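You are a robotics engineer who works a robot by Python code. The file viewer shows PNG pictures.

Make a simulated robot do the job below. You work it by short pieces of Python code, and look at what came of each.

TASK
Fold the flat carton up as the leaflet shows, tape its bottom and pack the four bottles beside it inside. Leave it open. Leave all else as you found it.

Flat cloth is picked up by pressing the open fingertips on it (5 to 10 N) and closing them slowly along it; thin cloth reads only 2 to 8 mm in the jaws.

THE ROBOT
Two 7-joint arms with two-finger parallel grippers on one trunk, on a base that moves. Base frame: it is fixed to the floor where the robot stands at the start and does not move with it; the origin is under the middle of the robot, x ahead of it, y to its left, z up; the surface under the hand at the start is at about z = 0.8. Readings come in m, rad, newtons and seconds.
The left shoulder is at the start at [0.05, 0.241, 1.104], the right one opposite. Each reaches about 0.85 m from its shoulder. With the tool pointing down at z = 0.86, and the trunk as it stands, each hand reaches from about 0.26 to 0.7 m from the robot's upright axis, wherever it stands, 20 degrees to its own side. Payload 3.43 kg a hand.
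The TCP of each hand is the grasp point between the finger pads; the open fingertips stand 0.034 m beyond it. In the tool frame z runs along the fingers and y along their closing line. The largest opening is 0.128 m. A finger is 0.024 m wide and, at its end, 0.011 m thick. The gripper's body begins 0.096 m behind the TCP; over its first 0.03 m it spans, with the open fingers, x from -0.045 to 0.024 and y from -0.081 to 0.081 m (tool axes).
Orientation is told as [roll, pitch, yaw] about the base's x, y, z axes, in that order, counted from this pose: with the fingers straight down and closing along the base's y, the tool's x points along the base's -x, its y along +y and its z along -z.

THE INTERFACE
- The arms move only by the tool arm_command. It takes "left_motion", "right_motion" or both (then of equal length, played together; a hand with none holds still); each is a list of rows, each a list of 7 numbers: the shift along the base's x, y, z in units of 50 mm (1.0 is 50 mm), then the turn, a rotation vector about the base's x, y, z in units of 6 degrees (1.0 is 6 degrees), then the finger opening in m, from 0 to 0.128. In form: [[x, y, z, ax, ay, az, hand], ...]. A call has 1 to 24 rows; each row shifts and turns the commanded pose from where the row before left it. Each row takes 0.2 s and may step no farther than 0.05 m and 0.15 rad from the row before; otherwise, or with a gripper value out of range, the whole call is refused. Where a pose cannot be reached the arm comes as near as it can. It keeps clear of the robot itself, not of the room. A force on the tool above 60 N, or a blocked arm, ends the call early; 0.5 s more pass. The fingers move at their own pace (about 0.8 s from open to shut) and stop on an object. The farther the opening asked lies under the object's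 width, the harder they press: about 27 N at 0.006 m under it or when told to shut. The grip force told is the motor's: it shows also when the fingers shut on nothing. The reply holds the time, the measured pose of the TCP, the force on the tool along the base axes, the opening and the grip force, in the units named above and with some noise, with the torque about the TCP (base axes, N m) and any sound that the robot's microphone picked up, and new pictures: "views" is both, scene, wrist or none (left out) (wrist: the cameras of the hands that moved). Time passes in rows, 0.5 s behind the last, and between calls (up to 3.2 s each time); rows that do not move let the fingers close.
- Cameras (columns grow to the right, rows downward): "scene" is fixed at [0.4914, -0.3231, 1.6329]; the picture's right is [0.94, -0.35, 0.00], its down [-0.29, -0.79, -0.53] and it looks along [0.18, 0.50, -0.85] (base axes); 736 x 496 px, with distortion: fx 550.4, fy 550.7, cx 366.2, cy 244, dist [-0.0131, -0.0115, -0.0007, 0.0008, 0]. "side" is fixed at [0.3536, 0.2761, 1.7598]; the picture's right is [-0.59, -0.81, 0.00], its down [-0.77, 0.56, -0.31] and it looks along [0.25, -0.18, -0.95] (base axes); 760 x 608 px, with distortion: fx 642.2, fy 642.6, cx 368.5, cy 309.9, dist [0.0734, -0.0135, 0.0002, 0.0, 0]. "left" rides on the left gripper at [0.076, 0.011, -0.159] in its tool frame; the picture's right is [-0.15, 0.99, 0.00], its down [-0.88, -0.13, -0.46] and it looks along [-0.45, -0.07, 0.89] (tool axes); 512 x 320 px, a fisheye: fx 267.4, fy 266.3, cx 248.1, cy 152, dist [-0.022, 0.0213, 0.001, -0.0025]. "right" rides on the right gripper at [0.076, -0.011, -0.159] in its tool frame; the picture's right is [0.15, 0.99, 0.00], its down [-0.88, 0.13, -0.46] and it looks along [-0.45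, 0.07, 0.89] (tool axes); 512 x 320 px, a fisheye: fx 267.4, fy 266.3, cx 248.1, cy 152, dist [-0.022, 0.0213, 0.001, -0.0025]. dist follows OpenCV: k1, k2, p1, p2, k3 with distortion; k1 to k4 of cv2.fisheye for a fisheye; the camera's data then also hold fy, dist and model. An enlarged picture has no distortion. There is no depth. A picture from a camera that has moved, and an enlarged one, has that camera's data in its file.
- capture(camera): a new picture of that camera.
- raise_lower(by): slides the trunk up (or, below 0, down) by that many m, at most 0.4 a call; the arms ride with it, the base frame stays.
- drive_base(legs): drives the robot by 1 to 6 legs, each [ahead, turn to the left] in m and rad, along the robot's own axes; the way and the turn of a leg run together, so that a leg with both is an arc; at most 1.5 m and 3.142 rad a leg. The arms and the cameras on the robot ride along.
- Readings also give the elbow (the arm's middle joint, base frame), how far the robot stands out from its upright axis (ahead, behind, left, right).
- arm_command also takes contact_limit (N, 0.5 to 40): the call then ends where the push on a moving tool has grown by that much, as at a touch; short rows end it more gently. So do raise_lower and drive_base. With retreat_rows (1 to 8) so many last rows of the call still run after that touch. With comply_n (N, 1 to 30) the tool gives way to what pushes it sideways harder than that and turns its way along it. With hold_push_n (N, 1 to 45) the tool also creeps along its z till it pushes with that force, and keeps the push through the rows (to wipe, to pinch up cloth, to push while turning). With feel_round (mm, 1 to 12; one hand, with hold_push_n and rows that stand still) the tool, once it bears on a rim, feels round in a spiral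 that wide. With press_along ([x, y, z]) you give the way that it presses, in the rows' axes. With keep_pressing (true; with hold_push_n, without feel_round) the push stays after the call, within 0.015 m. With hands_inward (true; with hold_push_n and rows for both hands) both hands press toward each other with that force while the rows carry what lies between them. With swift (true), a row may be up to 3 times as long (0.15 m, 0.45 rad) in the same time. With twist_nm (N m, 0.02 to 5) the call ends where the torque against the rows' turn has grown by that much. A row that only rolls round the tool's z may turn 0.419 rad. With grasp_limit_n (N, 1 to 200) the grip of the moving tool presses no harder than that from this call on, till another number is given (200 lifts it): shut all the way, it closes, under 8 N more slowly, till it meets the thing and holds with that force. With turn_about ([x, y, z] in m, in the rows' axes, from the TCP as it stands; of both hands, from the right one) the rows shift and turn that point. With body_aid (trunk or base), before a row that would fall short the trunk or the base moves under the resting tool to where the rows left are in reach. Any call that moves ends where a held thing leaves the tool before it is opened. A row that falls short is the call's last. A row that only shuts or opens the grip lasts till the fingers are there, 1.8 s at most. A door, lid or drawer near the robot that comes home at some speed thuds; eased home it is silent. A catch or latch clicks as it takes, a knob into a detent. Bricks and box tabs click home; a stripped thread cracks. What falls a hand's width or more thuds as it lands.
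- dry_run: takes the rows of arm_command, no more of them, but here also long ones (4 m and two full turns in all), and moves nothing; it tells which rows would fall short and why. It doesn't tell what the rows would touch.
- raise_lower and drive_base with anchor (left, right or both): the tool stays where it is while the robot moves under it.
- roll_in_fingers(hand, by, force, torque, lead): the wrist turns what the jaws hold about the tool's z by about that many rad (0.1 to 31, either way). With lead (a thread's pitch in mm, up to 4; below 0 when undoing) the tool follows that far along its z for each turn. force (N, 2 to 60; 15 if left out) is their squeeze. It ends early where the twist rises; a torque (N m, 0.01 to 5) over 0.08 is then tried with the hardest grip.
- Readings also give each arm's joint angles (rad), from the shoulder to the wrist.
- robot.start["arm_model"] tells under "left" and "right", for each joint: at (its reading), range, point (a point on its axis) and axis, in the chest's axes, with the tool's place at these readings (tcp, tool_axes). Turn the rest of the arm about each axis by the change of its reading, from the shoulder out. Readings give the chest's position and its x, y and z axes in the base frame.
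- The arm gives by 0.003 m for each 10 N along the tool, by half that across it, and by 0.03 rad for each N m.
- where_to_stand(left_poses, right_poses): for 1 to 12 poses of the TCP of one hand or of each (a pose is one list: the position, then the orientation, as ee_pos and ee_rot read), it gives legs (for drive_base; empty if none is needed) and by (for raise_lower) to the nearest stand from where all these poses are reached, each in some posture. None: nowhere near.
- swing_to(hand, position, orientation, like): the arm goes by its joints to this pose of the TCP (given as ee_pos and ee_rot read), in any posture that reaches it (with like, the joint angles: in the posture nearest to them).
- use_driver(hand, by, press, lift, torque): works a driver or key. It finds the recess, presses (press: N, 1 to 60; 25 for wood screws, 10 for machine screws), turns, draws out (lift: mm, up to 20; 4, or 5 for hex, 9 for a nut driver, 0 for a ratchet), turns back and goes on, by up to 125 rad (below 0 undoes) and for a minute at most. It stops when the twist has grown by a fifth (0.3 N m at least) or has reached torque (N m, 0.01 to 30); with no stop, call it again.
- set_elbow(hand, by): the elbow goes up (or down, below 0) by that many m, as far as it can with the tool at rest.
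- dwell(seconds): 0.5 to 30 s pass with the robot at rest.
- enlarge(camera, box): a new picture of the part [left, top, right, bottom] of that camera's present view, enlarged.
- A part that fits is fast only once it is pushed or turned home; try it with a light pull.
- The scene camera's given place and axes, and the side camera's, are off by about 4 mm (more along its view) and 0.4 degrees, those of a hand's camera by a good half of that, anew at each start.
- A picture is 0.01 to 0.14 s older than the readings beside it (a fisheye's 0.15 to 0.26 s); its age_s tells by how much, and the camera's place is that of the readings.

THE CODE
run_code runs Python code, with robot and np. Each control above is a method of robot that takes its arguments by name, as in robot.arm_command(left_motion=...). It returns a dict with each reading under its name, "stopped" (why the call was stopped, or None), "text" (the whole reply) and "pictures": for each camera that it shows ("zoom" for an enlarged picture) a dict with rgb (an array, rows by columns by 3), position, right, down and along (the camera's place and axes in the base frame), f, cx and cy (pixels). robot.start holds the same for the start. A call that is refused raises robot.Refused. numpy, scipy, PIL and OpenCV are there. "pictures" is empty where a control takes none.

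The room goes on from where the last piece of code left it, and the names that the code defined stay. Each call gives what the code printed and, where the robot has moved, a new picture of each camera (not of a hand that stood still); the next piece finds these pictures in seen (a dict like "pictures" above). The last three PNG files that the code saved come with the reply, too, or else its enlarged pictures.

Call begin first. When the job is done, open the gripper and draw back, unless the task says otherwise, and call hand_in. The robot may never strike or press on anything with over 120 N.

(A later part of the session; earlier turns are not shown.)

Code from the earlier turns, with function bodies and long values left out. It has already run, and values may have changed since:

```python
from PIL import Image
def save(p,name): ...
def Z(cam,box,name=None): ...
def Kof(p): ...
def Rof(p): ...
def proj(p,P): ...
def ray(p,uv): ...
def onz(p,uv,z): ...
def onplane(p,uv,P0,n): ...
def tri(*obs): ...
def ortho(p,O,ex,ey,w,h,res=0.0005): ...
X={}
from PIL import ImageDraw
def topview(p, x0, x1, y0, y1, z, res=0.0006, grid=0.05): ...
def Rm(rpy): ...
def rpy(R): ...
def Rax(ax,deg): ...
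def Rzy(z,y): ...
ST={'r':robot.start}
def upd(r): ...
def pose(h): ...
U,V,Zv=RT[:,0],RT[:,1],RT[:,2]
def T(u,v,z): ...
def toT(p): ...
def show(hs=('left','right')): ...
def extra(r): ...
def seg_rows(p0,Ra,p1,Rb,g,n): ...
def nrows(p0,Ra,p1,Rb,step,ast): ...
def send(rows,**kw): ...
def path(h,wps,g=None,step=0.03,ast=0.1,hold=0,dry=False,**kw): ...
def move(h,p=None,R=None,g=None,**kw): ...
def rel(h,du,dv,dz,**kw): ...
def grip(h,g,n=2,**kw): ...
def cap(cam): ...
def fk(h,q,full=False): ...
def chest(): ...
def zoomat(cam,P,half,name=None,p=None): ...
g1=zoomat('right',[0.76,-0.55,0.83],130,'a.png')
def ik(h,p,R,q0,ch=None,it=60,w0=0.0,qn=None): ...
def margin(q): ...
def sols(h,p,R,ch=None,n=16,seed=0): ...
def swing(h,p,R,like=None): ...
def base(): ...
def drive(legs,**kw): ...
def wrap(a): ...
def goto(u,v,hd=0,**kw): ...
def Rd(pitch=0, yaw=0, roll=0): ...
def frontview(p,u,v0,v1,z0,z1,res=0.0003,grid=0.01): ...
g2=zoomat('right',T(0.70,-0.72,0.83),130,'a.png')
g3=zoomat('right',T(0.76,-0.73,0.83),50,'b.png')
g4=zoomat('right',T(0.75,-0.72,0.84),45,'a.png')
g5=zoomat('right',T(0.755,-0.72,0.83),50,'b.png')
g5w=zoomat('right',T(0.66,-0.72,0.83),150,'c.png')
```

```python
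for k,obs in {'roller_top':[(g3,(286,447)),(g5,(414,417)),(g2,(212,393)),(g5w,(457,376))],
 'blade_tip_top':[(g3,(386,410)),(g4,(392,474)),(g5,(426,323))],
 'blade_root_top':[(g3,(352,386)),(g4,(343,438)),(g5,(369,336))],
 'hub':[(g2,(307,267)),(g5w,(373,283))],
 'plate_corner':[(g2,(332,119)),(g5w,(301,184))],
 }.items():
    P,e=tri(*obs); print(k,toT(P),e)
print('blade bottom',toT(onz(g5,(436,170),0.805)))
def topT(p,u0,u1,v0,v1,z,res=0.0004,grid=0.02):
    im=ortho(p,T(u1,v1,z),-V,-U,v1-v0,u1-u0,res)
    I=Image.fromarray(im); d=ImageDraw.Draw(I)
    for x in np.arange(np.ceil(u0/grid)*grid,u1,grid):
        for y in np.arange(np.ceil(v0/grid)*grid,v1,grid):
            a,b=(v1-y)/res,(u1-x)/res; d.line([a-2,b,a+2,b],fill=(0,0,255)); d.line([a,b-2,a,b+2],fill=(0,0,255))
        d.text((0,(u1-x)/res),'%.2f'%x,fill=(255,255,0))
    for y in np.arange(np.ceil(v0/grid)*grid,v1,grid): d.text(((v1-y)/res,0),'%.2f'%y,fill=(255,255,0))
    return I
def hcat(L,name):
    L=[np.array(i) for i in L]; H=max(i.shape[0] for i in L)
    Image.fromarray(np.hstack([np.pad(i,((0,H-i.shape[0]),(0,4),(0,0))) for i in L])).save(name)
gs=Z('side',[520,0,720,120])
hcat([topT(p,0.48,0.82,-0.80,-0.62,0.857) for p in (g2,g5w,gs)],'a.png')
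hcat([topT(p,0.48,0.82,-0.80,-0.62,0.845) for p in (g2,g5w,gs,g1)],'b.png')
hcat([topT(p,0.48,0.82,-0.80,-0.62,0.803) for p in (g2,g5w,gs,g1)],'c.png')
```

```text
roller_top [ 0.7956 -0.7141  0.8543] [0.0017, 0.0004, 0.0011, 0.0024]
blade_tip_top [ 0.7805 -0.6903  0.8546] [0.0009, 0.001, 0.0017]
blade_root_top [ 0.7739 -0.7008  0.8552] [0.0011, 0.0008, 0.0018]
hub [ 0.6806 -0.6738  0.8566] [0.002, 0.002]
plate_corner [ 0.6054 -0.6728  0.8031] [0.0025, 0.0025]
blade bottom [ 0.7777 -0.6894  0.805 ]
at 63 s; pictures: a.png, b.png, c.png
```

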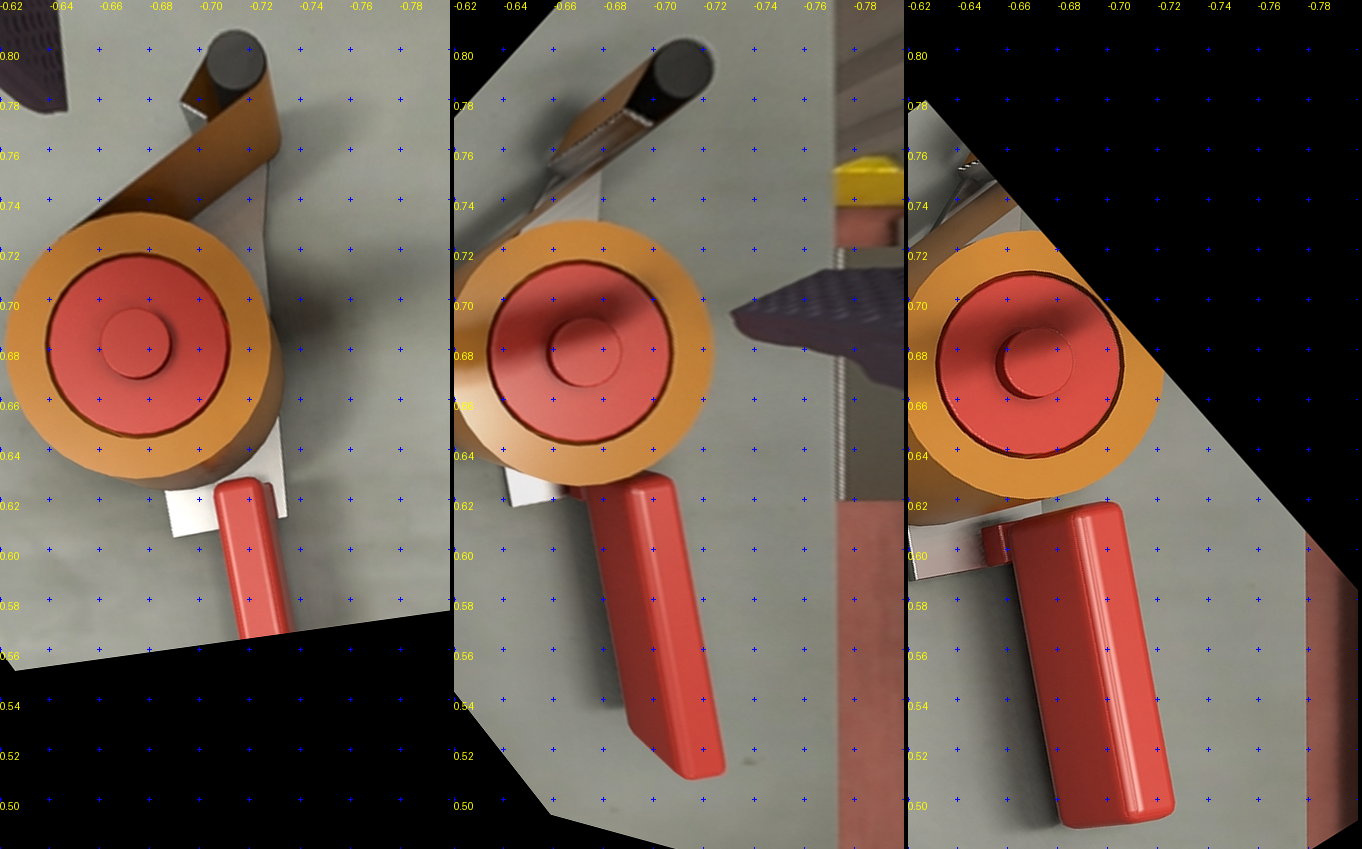

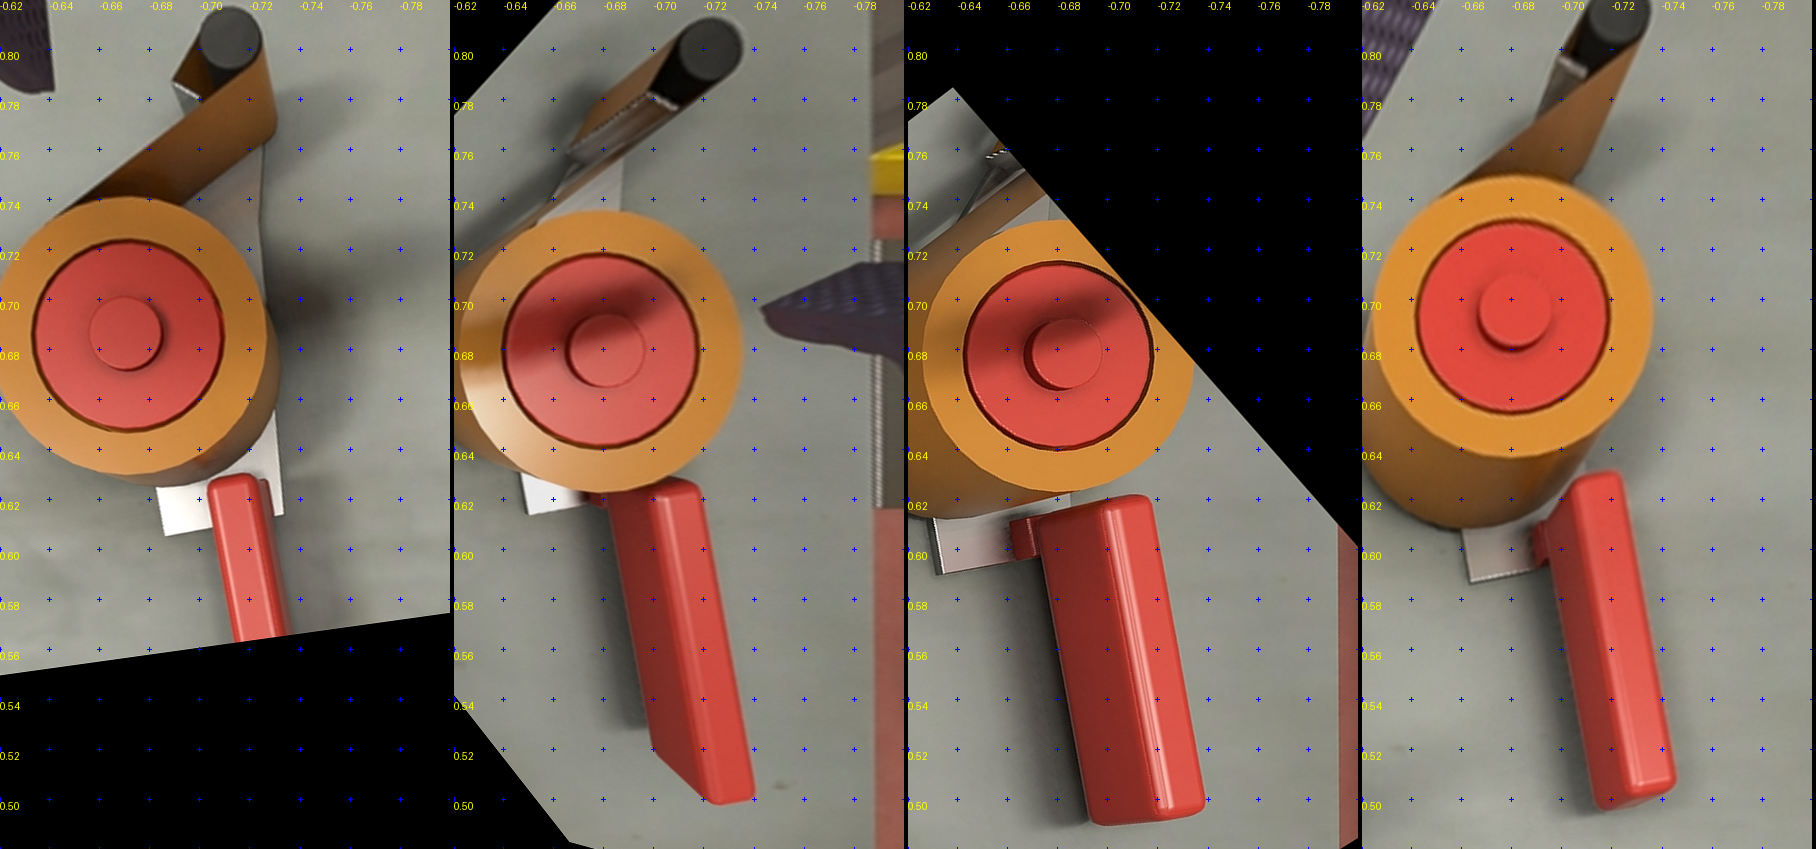

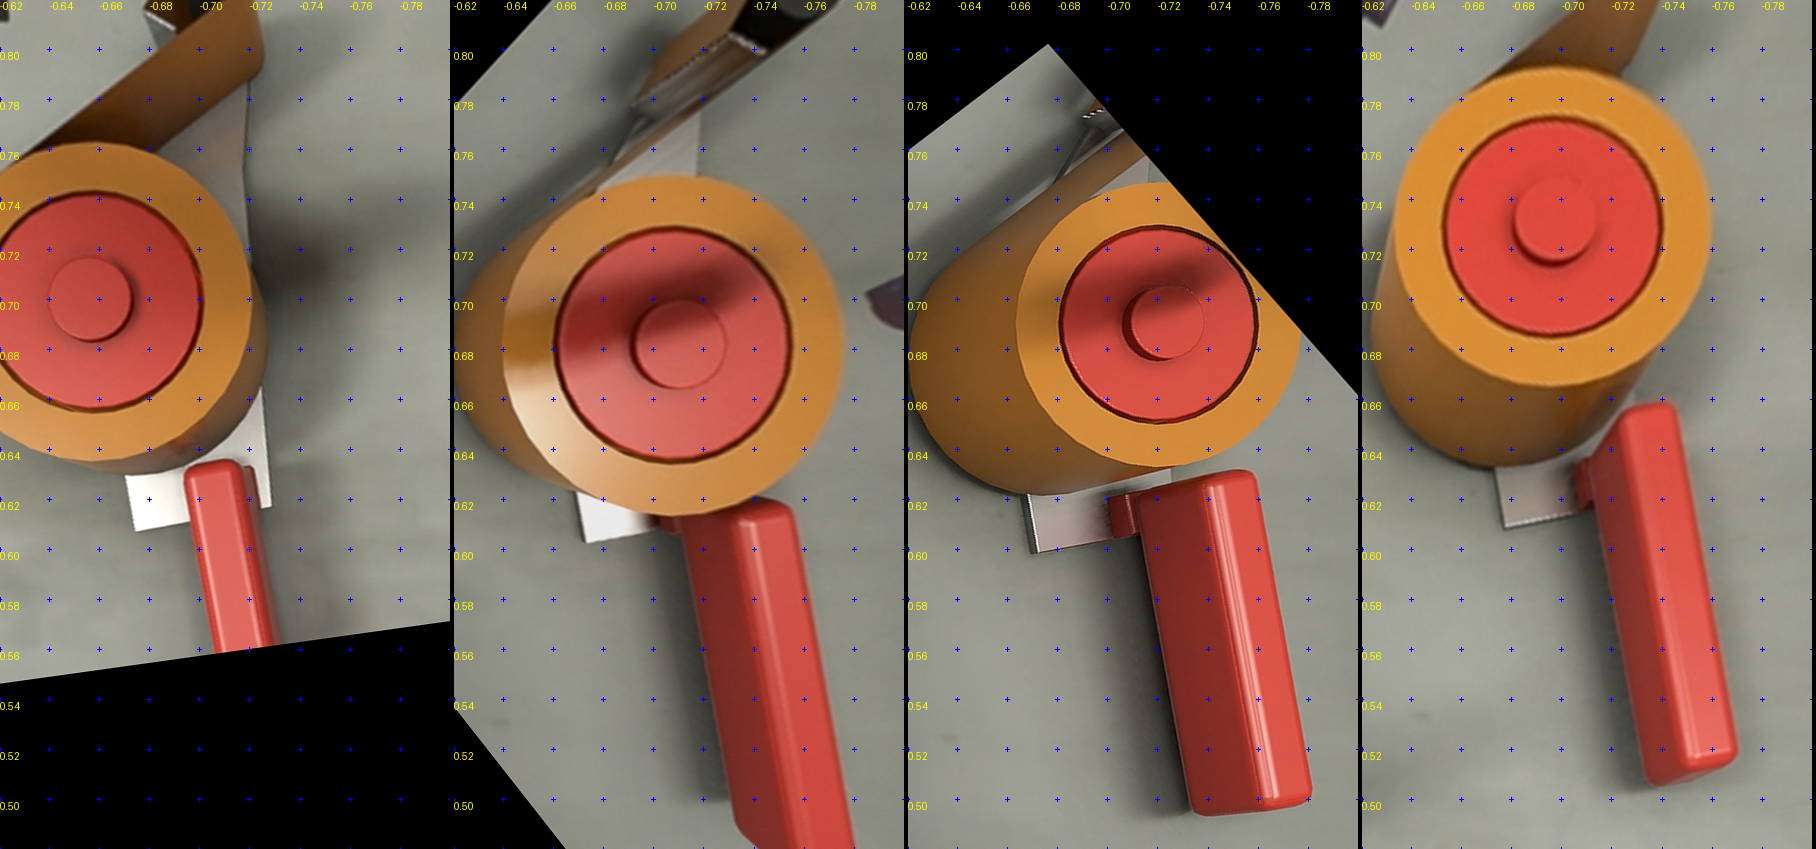

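```python
GUN0=dict(roller=(0.796,-0.714),blade=(0.780,-0.690),roll=(0.682,-0.674),h0=(0.628,-0.713),h1=(0.503,-0.733))
r=move('right',T(0.62,-0.66,1.0),Rd(15,0))
r=move('right',T(0.48,-0.54,0.97),Rd(50,75)); show('right')
b1=zoomat('right',T(0.461,-0.325,0.92),110,'a.png')
b2=zoomat('scene',X['capblue'],35); b3=zoomat('side',X['capblue'],35)
hcat([b2['rgb'],b3['rgb']],'b.png')
```

```text
| right joints allow a turn about the tool's z of: [2.094, -3.665]
  | right joints allow a turn about the tool's z of: [3.316, -2.793]
right T [ 0.4792 -0.5381  0.9693] z [ 0.2   0.74 -0.65] y [-0.97  0.26 -0.01] F [ 0.   0.6 -0.4] M [ 0.02 -0.03 -0.01] w 0.1278 gf 0.0 q [ 1.43  1.08 -1.16  2.13  1.89 -1.   -0.3 ]
at 69 s; pictures: scene, right, side, a.png, b.png
```

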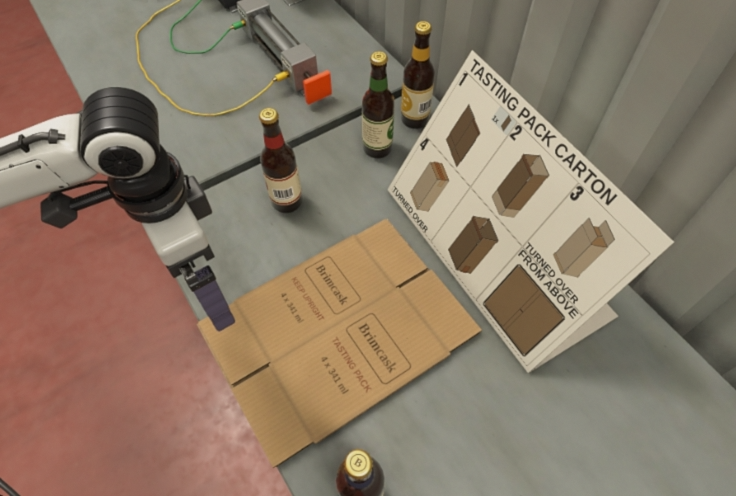

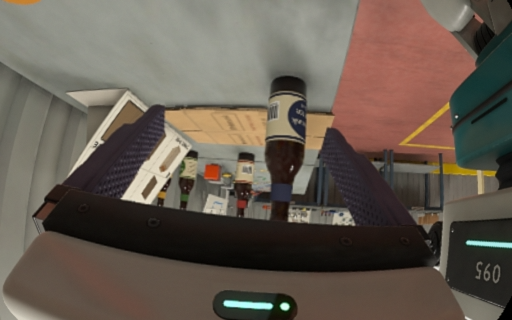

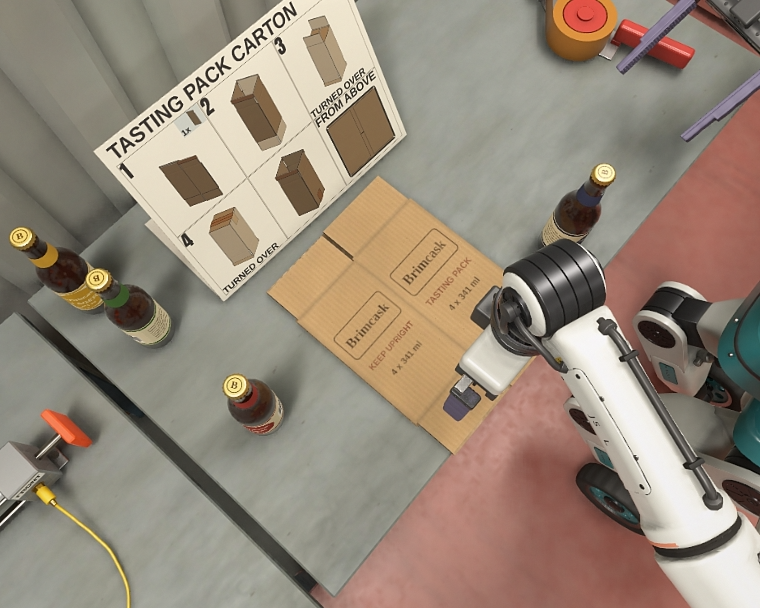

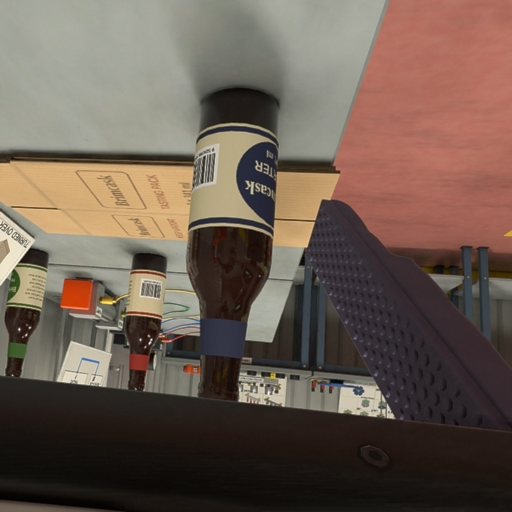

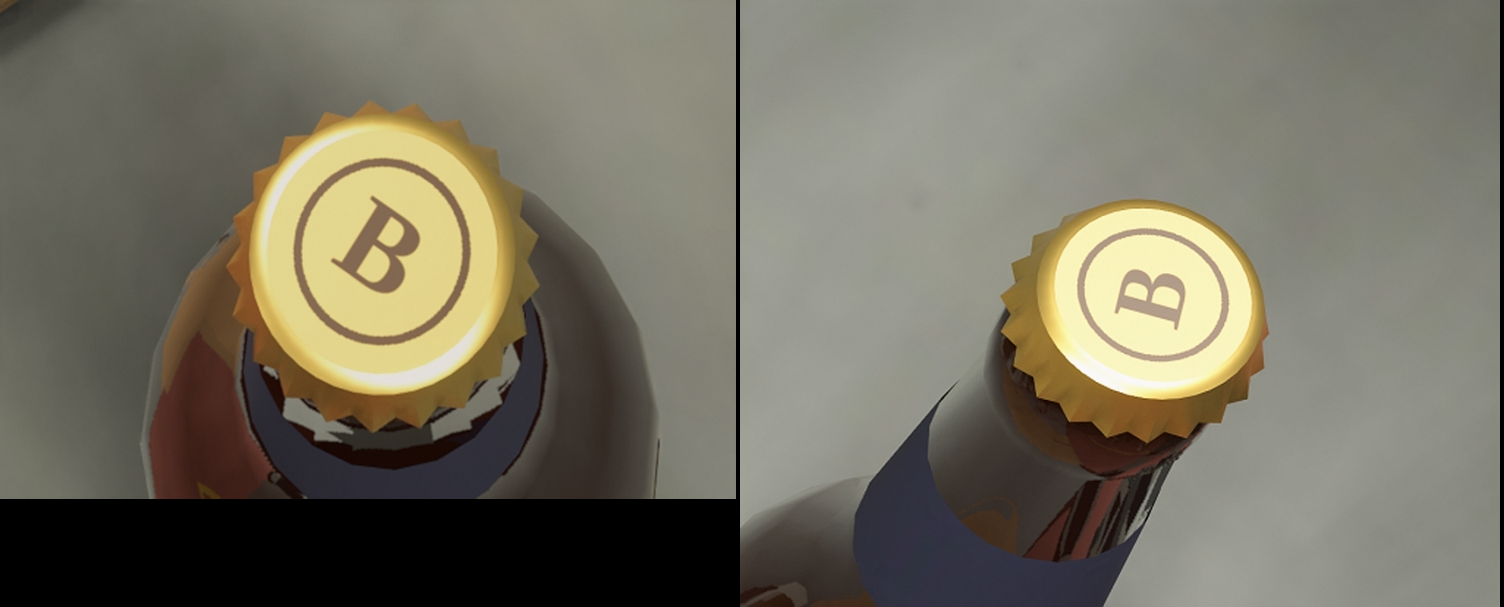

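```python
P,e=tri((b2,(382,251)),(b3,(1153-740,294))); print(toT(P),e); BLUE=P
d=P-b1['position']; d[2]=0; d/=np.linalg.norm(d); ex=np.cross(d,Zv)
im=Image.fromarray(ortho(b1,[P[0],P[1],1.04]-ex*0.06,ex,-Zv,0.12,0.26,0.0004)); dd=ImageDraw.Draw(im)
for z in np.arange(0.8,1.04,0.02): dd.text((0,(1.04-z)/0.0004),'%.2f'%z,fill=(255,255,0)); dd.line([0,(1.04-z)/0.0004,300,(1.04-z)/0.0004],fill=(0,255,255))
dd.line([150,0,150,650],fill=(0,255,0)); im.save('a.png'); print('ex',toT(ex))
r=move('right',T(0.48,-0.54,1.06),Rd(30,50))
r=upd(robot.raise_lower(by=0.10))
r=move('right',[P[0],P[1],1.10],Rd(0,0),g=0.07); show()
b4=zoomat('right',P,60,'b.png')
```

```text
[ 0.4612 -0.3252  1.0278] [0.0009, 0.0009]
ex [ 0.9992 -0.0408  0.    ]
  | right joints allow a turn about the tool's z of: [2.618, -3.491]
  | right joints allow a turn about the tool's z of: [1.745, -4.363]
left T [ 0.4136 -0.0299  1.1556] z [ 0.  0. -1.] y [-0.  1.  0.] F [-0.7  0.3 -0.8] M [ 0.03  0.01 -0.04] w 0.1284 gf 0.0 q [-0.04  2.12  0.38  1.74  2.18 -1.76  0.35]
right T [ 0.4602 -0.3235  1.1016] z [ 0. -0. -1.] y [-0.  1. -0.] F [1.1 0.4 0.1] M [0.02 0.02 0.01] w 0.0705 gf 0.2 q [ 1.97 -0.19 -1.48  1.13  1.93 -1.75  1.37]
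at 76 s; pictures: scene, right, left, side, a.png, b.png
```

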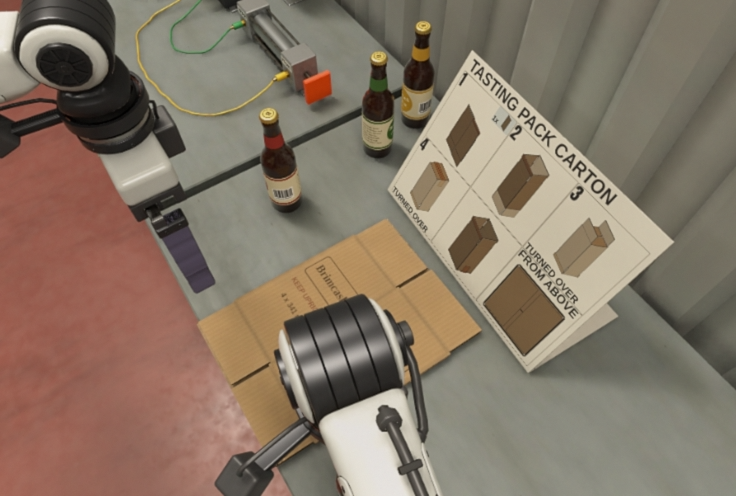

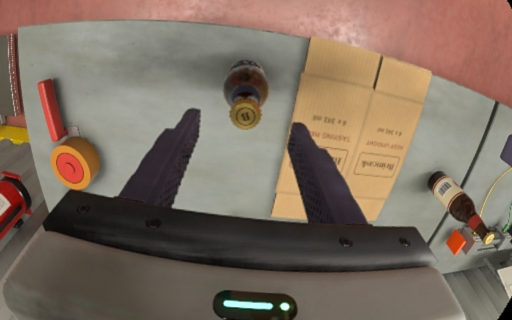

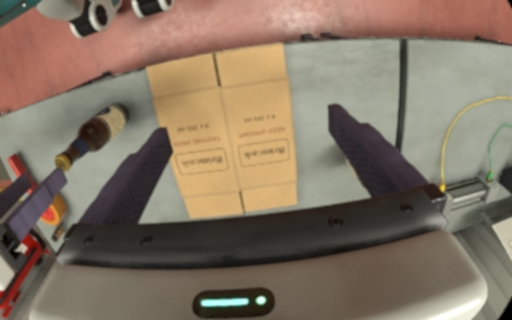

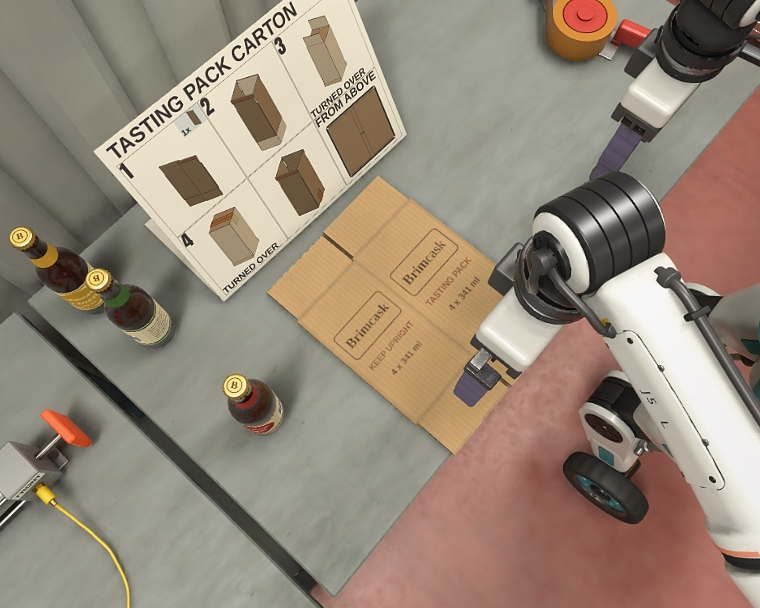

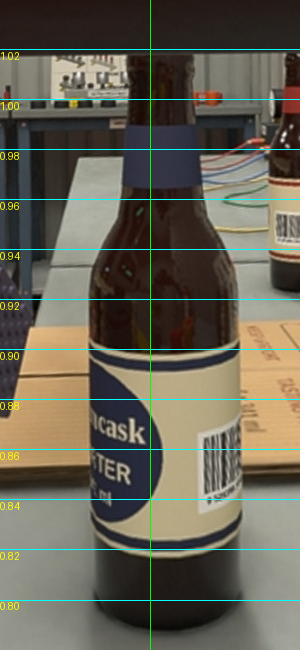

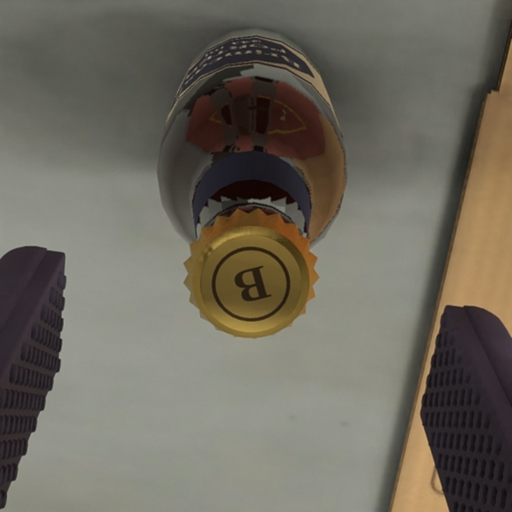

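```python
print(toT(onz(b4,(251,283),1.027)), toT(onz(b4,(251,283),1.03)))
# fingertip inner corners seen by the wrist camera -> tool frame check
p,R=pose('right')
for uv in [(65,252),(46,249),(445,306),(464,307)]:
    Q=onplane(b4,uv,p+R[:,2]*0.034,R[:,2]); print(uv,R.T@(Q-p))
Pc=onz(b4,(251,283),1.027)
```

```text
[ 0.4659 -0.3257  1.027 ] [ 0.4648 -0.3258  1.03  ]
(65, 252) [ 0.0096 -0.0384  0.034 ]
(46, 249) [ 0.0096 -0.0419  0.034 ]
(445, 306) [0.0095 0.0329 0.034 ]
(464, 307) [0.0099 0.0365 0.034 ]
at 76 s; pictures: none, as the robot has not moved
```

```python
r=move('right',T(0.465,-0.323,1.08),Rd(0,0))
r=move('right',T(0.465,-0.323,1.02),Rd(0,0),step=0.015,contact_limit=8); show('right')
r=grip('right',0.0,3); show('right')
r=rel('right',0,0,0.03,step=0.01,hold=3); show('right')
b5=zoomat('right',pose('right')[0],70,'a.png')
```

```text
| right joints allow a turn about the tool's z of: [1.745, -4.363]
  | right joints allow a turn about the tool's z of: [1.745, -4.363]
right T [ 0.4649 -0.3232  1.0194] z [ 0. -0. -1.] y [-0.  1. -0.] F [-0.9 -0.2  0.1] M [ 0.    0.   -0.01] w 0.0705 gf 0.0 q [ 1.86 -0.17 -1.6   1.25  1.86 -1.59  1.41]
  | right joints allow a turn about the tool's z of: [1.745, -4.363]
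right T [ 0.4647 -0.3232  1.0194] z [ 0. -0. -1.] y [-0.  1. -0.] F [ 0.  -0.8 -0.3] M [-0.    0.04  0.  ] w 0.0291 gf 27.4 q [ 1.86 -0.17 -1.6   1.25  1.86 -1.59  1.41]
  | right joints allow a turn about the tool's z of: [1.745, -4.363]
right T [ 0.4665 -0.3235  1.0478] z [ 0. -0. -1.] y [-0.  1. -0.] F [ 0.9 -0.3 -5.1] M [-0.05 -0.02  0.03] w 0.0273 gf 26.6 q [ 1.9  -0.18 -1.56  1.21  1.89 -1.65  1.4 ]
at 82 s; pictures: scene, right, side, a.png
```

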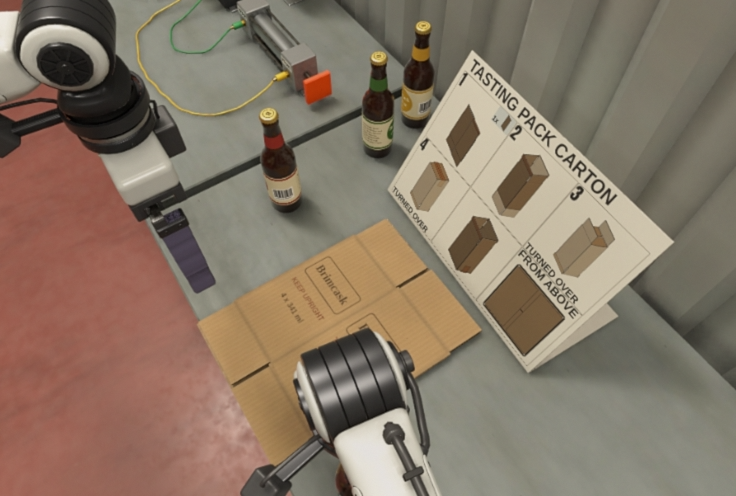

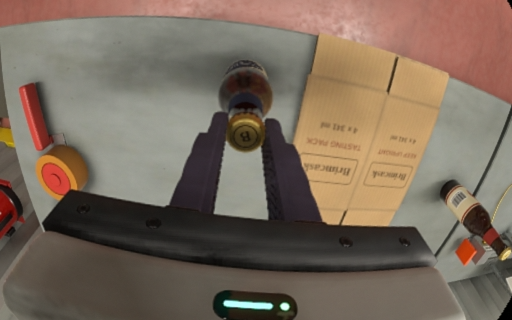

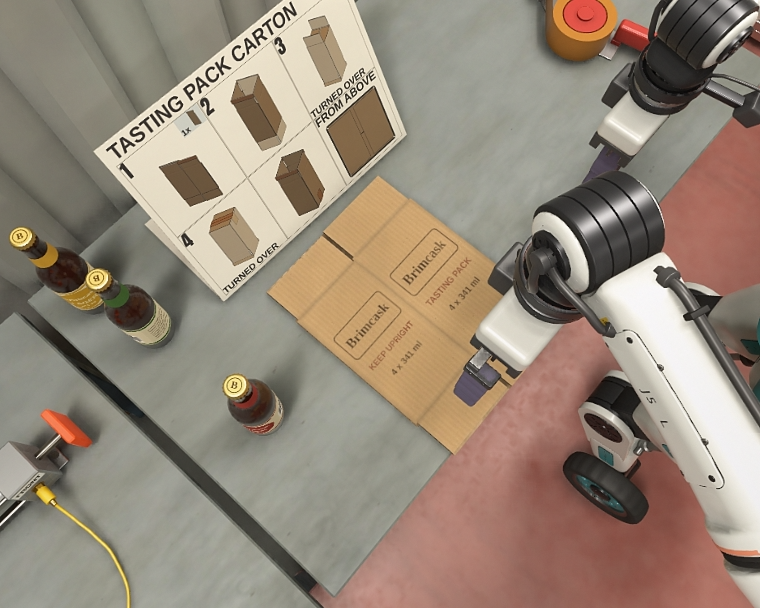

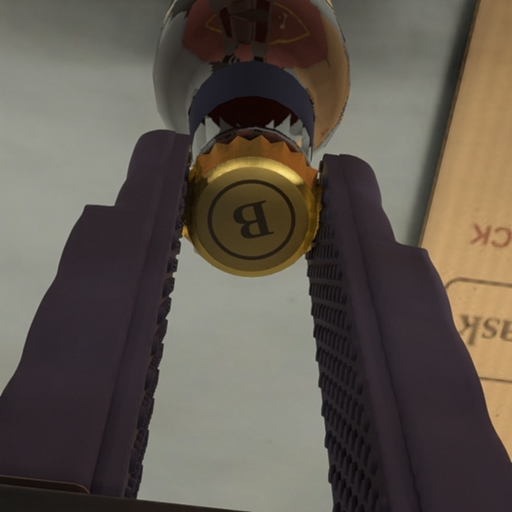

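```python
r=move('right',T(0.69,-0.48,1.045),Rd(0,0),step=0.02,hold=2); show('right')
r=move('right',T(0.69,-0.48,1.005),Rd(0,0),step=0.004,contact_limit=4); show('right')
r=upd(robot.dwell(seconds=0.6)); show('right')
b5=zoomat('right',pose('right')[0],70,'a.png')
```

```text
| right hand out of reach, approached as far as the arm can: row 13 (row 13: the arm is stretched; short by 0.01 m and 0.0 rad) / right joints allow a turn about the tool's z of: [0.175, -3.491]
right T [ 0.665  -0.4626  1.0472] z [ 0.  0. -1.] y [-0.01  1.    0.  ] F [-0.4  0.1 -5. ] M [0.   0.01 0.01] w 0.0273 gf 27.0 q [ 1.8  -0.28 -1.65  0.2   1.76 -1.76  0.49]
  | right hand out of reach, approached as far as the arm can: row 4 (row 4: the arm is stretched; short by 0.004 m and 0.0 rad) / right joints allow a turn about the tool's z of: [0.175, -3.491] / stopped in row 4 (right hand): the force on the tool changed by as much as was asked; the commanded pose now lies on the row's line, as far along as the tool got
STOPPED stopped in row 4 (right hand): the force on the tool changed by as much as was asked; the commanded pose now lies on the row's line, as far along as the tool got
right T [ 0.6685 -0.4643  1.0421] z [ 0.01  0.   -1.  ] y [-0.01  1.    0.  ] F [-0.2 -0.3 -5.7] M [0.04 0.   0.  ] w 0.0273 gf 26.8 q [ 1.79 -0.3  -1.65  0.16  1.74 -1.75  0.46]
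STOPPED stopped in row 4 (right hand): the force on the tool changed by as much as was asked; the commanded pose now lies on the row's line, as far along as the tool got
right T [ 0.6686 -0.4644  1.0421] z [ 0.  0. -1.] y [-0.  1.  0.] F [-0.4  0.8 -5.1] M [ 0.04  0.03 -0.02] w 0.0273 gf 27.0 q [ 1.79 -0.3  -1.65  0.16  1.74 -1.75  0.46]
at 87 s; pictures: scene, right, side, a.png
```

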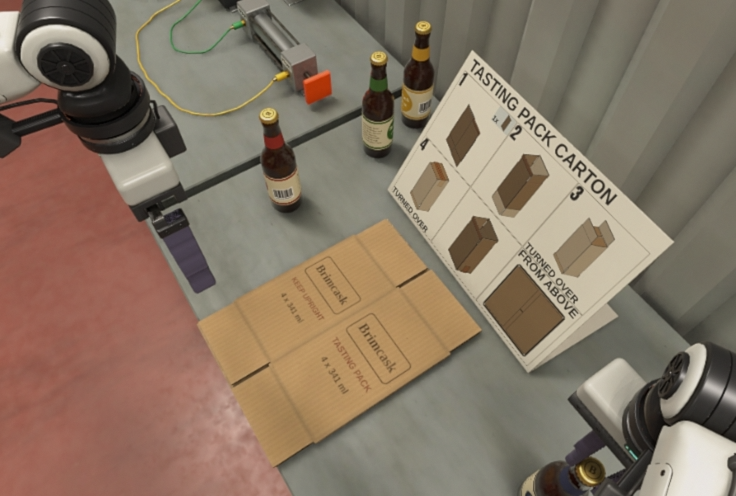

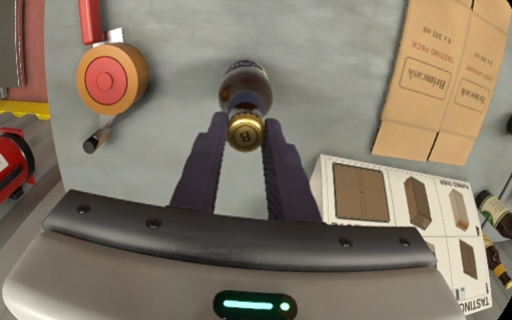

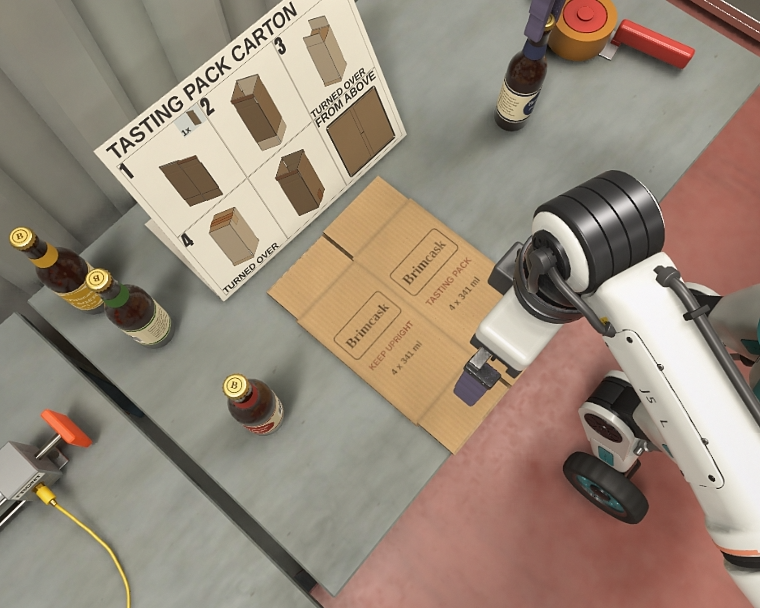

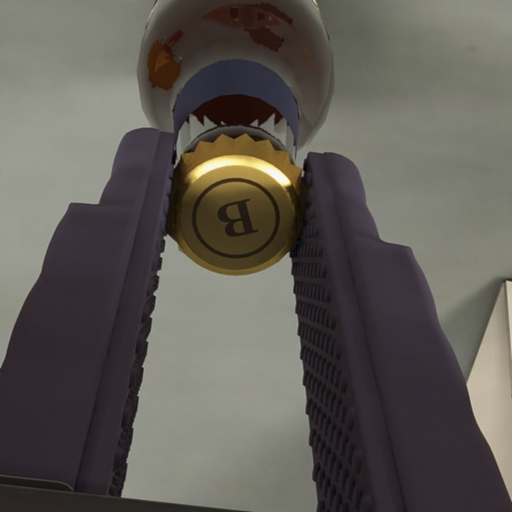

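```python
r=move('right',T(0.655,-0.48,1.035),Rd(0,0),step=0.01,hold=2); show('right')
r=move('right',T(0.655,-0.48,1.012),Rd(0,0),step=0.003,contact_limit=4); show('right')
r=upd(robot.dwell(seconds=0.6)); show('right')
if ST['r']['right_wrist_force'][2]>-2.5:
    r=grip('right',0.06,3); r=move('right',T(0.64,-0.48,1.09),Rd(5,0),step=0.015); show('right')
```

```text
| right joints allow a turn about the tool's z of: [2.269, -3.665]
right T [ 0.6537 -0.4791  1.0435] z [ 0.01  0.01 -1.  ] y [-0.  1.  0.] F [2.4 1.  8.4] M [ 0.05 -0.13 -0.07] w 0.0273 gf 26.6 q [ 1.79 -0.05 -1.59  0.62  1.73 -1.72  0.68]
  | right joints allow a turn about the tool's z of: [2.269, -3.665] / stopped in row 3 (right hand): the force on the tool changed by as much as was asked; the commanded pose now lies on the row's line, as far along as the tool got
STOPPED stopped in row 3 (right hand): the force on the tool changed by as much as was asked; the commanded pose now lies on the row's line, as far along as the tool got
right T [ 0.6536 -0.4802  1.043 ] z [-0.  0. -1.] y [0. 1. 0.] F [ 0.3 -1.  -1.7] M [-0.05  0.02  0.03] w 0.0273 gf 27.2 q [ 1.79 -0.06 -1.59  0.6   1.72 -1.74  0.67]
STOPPED stopped in row 3 (right hand): the force on the tool changed by as much as was asked; the commanded pose now lies on the row's line, as far along as the tool got
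right T [ 0.6534 -0.4802  1.043 ] z [-0.  0. -1.] y [0. 1. 0.] F [ 0.1 -0.2 -3.2] M [-0.05 -0.1  -0.02] w 0.0273 gf 27.2 q [ 1.79 -0.06 -1.58  0.61  1.72 -1.74  0.68]
at 89 s; pictures: scene, right, side
```

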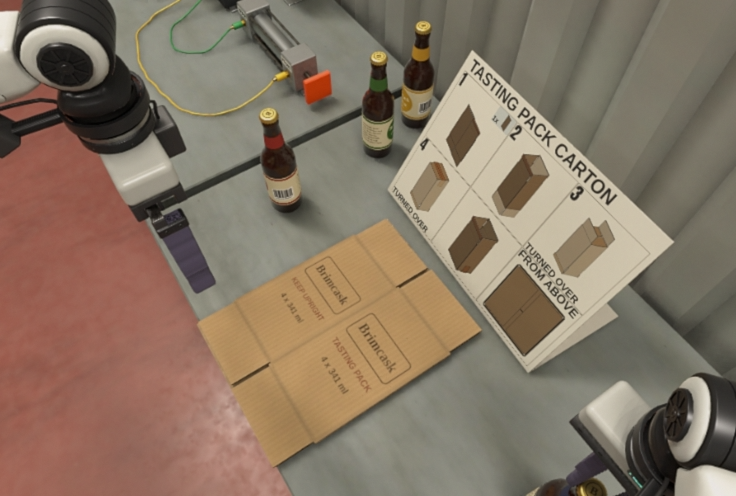

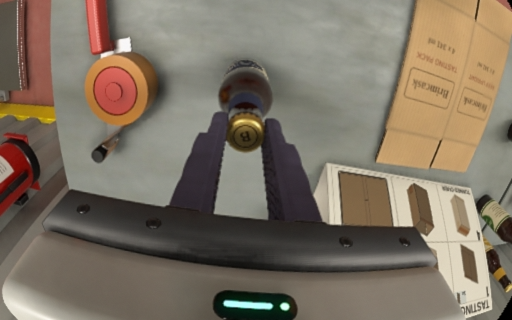

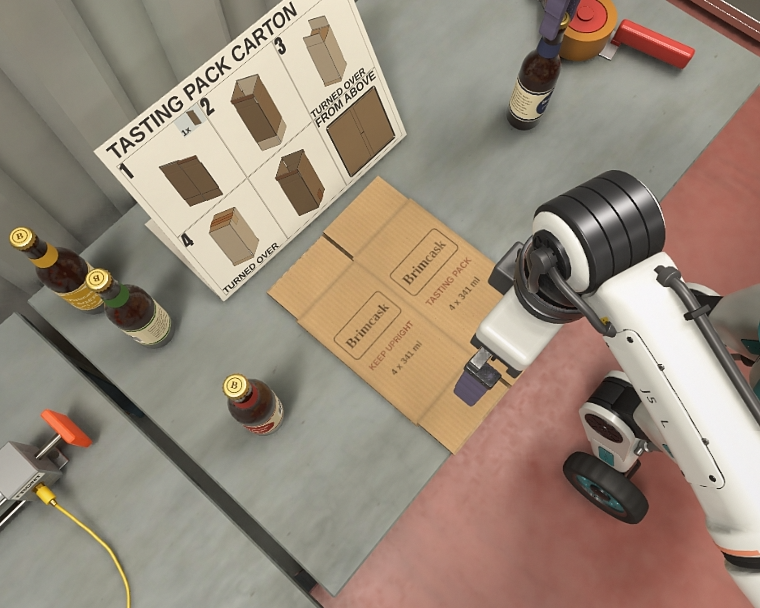

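```python
p,R=pose('right'); print('cap top in tool frame (on axis):',[ (z,proj(b5,[np.array(b5['position'])-R@np.array([0.076,-0.011,-0.159])+R@np.array([0,-0.0027,z])])[0].round()) for z in (-0.007,0.005,0.015,0.02)])
r=send({'right':[[0,0,-0.02,0,0,0,0.0]]+[[0,0,0,0,0,0,0.0]]*3}); show('right')
r=grip('right',0.06,3); show('right')
r=move('right',T(0.645,-0.48,1.10),Rd(5,0),step=0.015); show('right')
b6=zoomat('right',T(0.655,-0.48,1.02),60,'a.png')
```

```text
cap top in tool frame (on axis): [(-0.007, array([229., 260.])), (0.005, array([230., 232.])), (0.015, array([230., 211.])), (0.02, array([231., 201.]))]
  | right joints allow a turn about the tool's z of: [2.269, -3.665]
right T [ 0.653  -0.481   1.0437] z [-0.  0. -1.] y [0. 1. 0.] F [ 0.4 -0.8 -0.3] M [-0.05 -0.11  0.01] w 0.0273 gf 27.3 q [ 1.79 -0.06 -1.58  0.61  1.72 -1.74  0.68]
  | right joints allow a turn about the tool's z of: [2.269, -3.665]
right T [ 0.6538 -0.4795  1.043 ] z [-0.  0. -1.] y [0. 1. 0.] F [-0.7  0.6 -0.3] M [ 0.   -0.03  0.01] w 0.0603 gf 0.1 q [ 1.79 -0.06 -1.58  0.6   1.72 -1.74  0.67]
  | right joints allow a turn about the tool's z of: [2.269, -3.665]
right T [ 0.6437 -0.4803  1.0986] z [ 0.09 -0.   -1.  ] y [-0.  1. -0.] F [ 0.6  0.4 -0.2] M [0.02 0.03 0.01] w 0.0603 gf 0.0 q [ 1.88  0.01 -1.53  0.77  1.7  -1.76  0.77]
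at 93 s; pictures: scene, right, side, a.png
```

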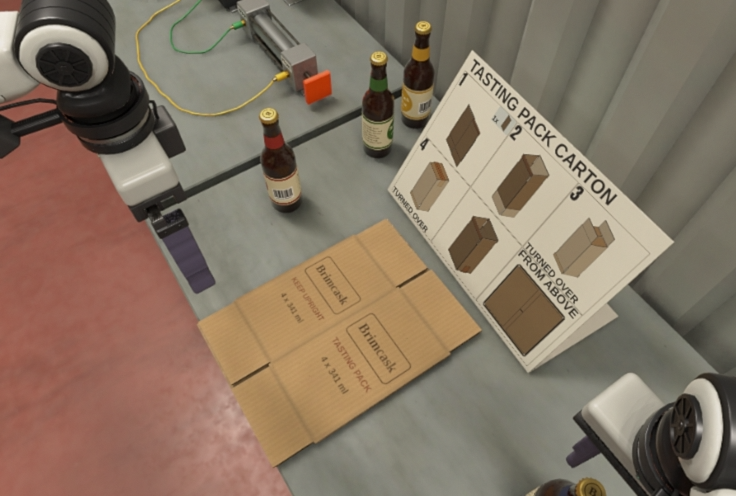

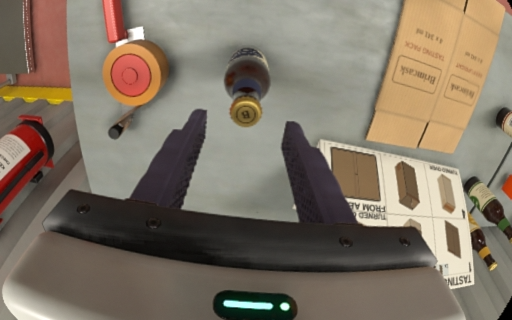

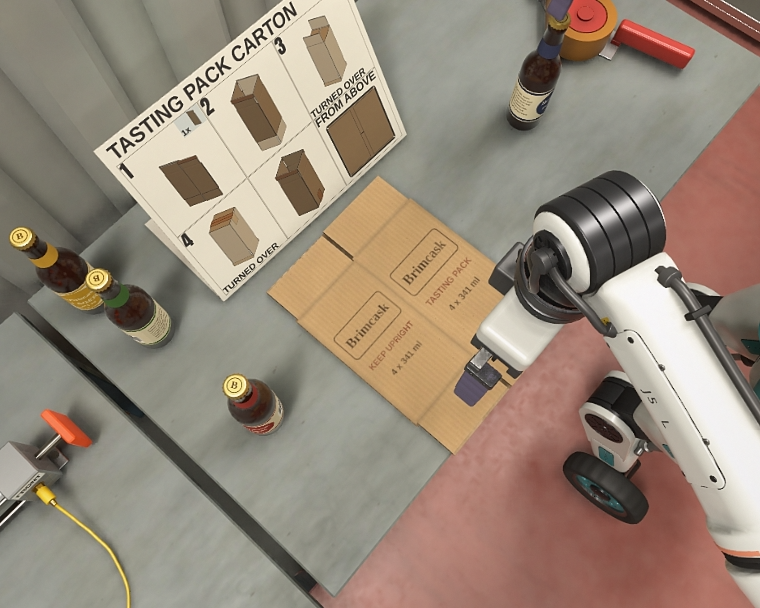

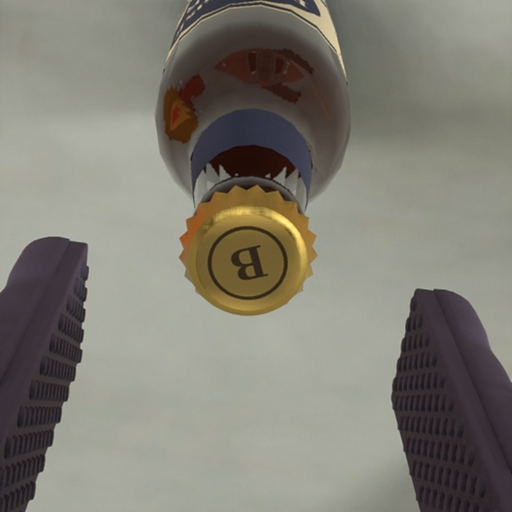

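```python
r=move('right',T(0.50,-0.70,1.15),Rd(10,20)); show('right')
drive([[-0.3,0]])
goto(-0.26,-0.095,0)
goto(0.03,-0.095,0); show()
for h,p,R in [('left',T(0.515,0.07,0.84),Rd(0,-90)),('right',T(0.515,-0.26,0.84),Rd(0,90)),('right',T(0.515,-0.13,0.96),Rd(0,90))]:
    print(h); [print('  ',s) for s in sols(h,p,R,n=8)]
```

```text
| right joints allow a turn about the tool's z of: [2.443, -3.491]
right T [ 0.5002 -0.7002  1.1504] z [ 0.17  0.06 -0.98] y [-0.34  0.94 -0.  ] F [ 0.7 -0.1 -0.8] M [0.04 0.03 0.02] w 0.0603 gf 0.1 q [ 2.01  0.93 -1.4   1.77  1.86 -1.86  0.58]
base T [-0.2409 -0.4476] head 0.2 None
base T [-0.2606 -0.0948] head -0.2 None
base T [ 0.0311 -0.0937] head 0.2 None
left T [0.385  0.3221 1.1548] z [-0. -0. -1.] y [-0.  1. -0.] F [-0.1 -0.1  0.1] M [-0.02 -0.01  0.  ] w 0.1284 gf 0.1 q [-0.04  2.12  0.38  1.74  2.18 -1.76  0.35]
right T [ 0.4695 -0.3473  1.1483] z [ 0.16  0.06 -0.98] y [-0.34  0.94 -0.  ] F [-1.  -0.2 -0.1] M [-0.02  0.03  0.  ] w 0.0603 gf 0.1 q [ 2.01  0.92 -1.4   1.77  1.86 -1.87  0.58]
left
   (array([ 1.4733,  0.6174, -1.6905,  1.6204, -1.6604,  1.3991,  2.5843]), 0.41767205964181464, array([0.3418, 0.31  , 1.129 ]))
right
   (array([ 1.4725,  0.6235, -1.6891,  1.625 , -1.6614,  1.4001,  2.5866]), 0.41533273496528444, array([ 0.3424, -0.5005,  1.1289]))
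right
at 110 s; pictures: scene, right, left, side
```

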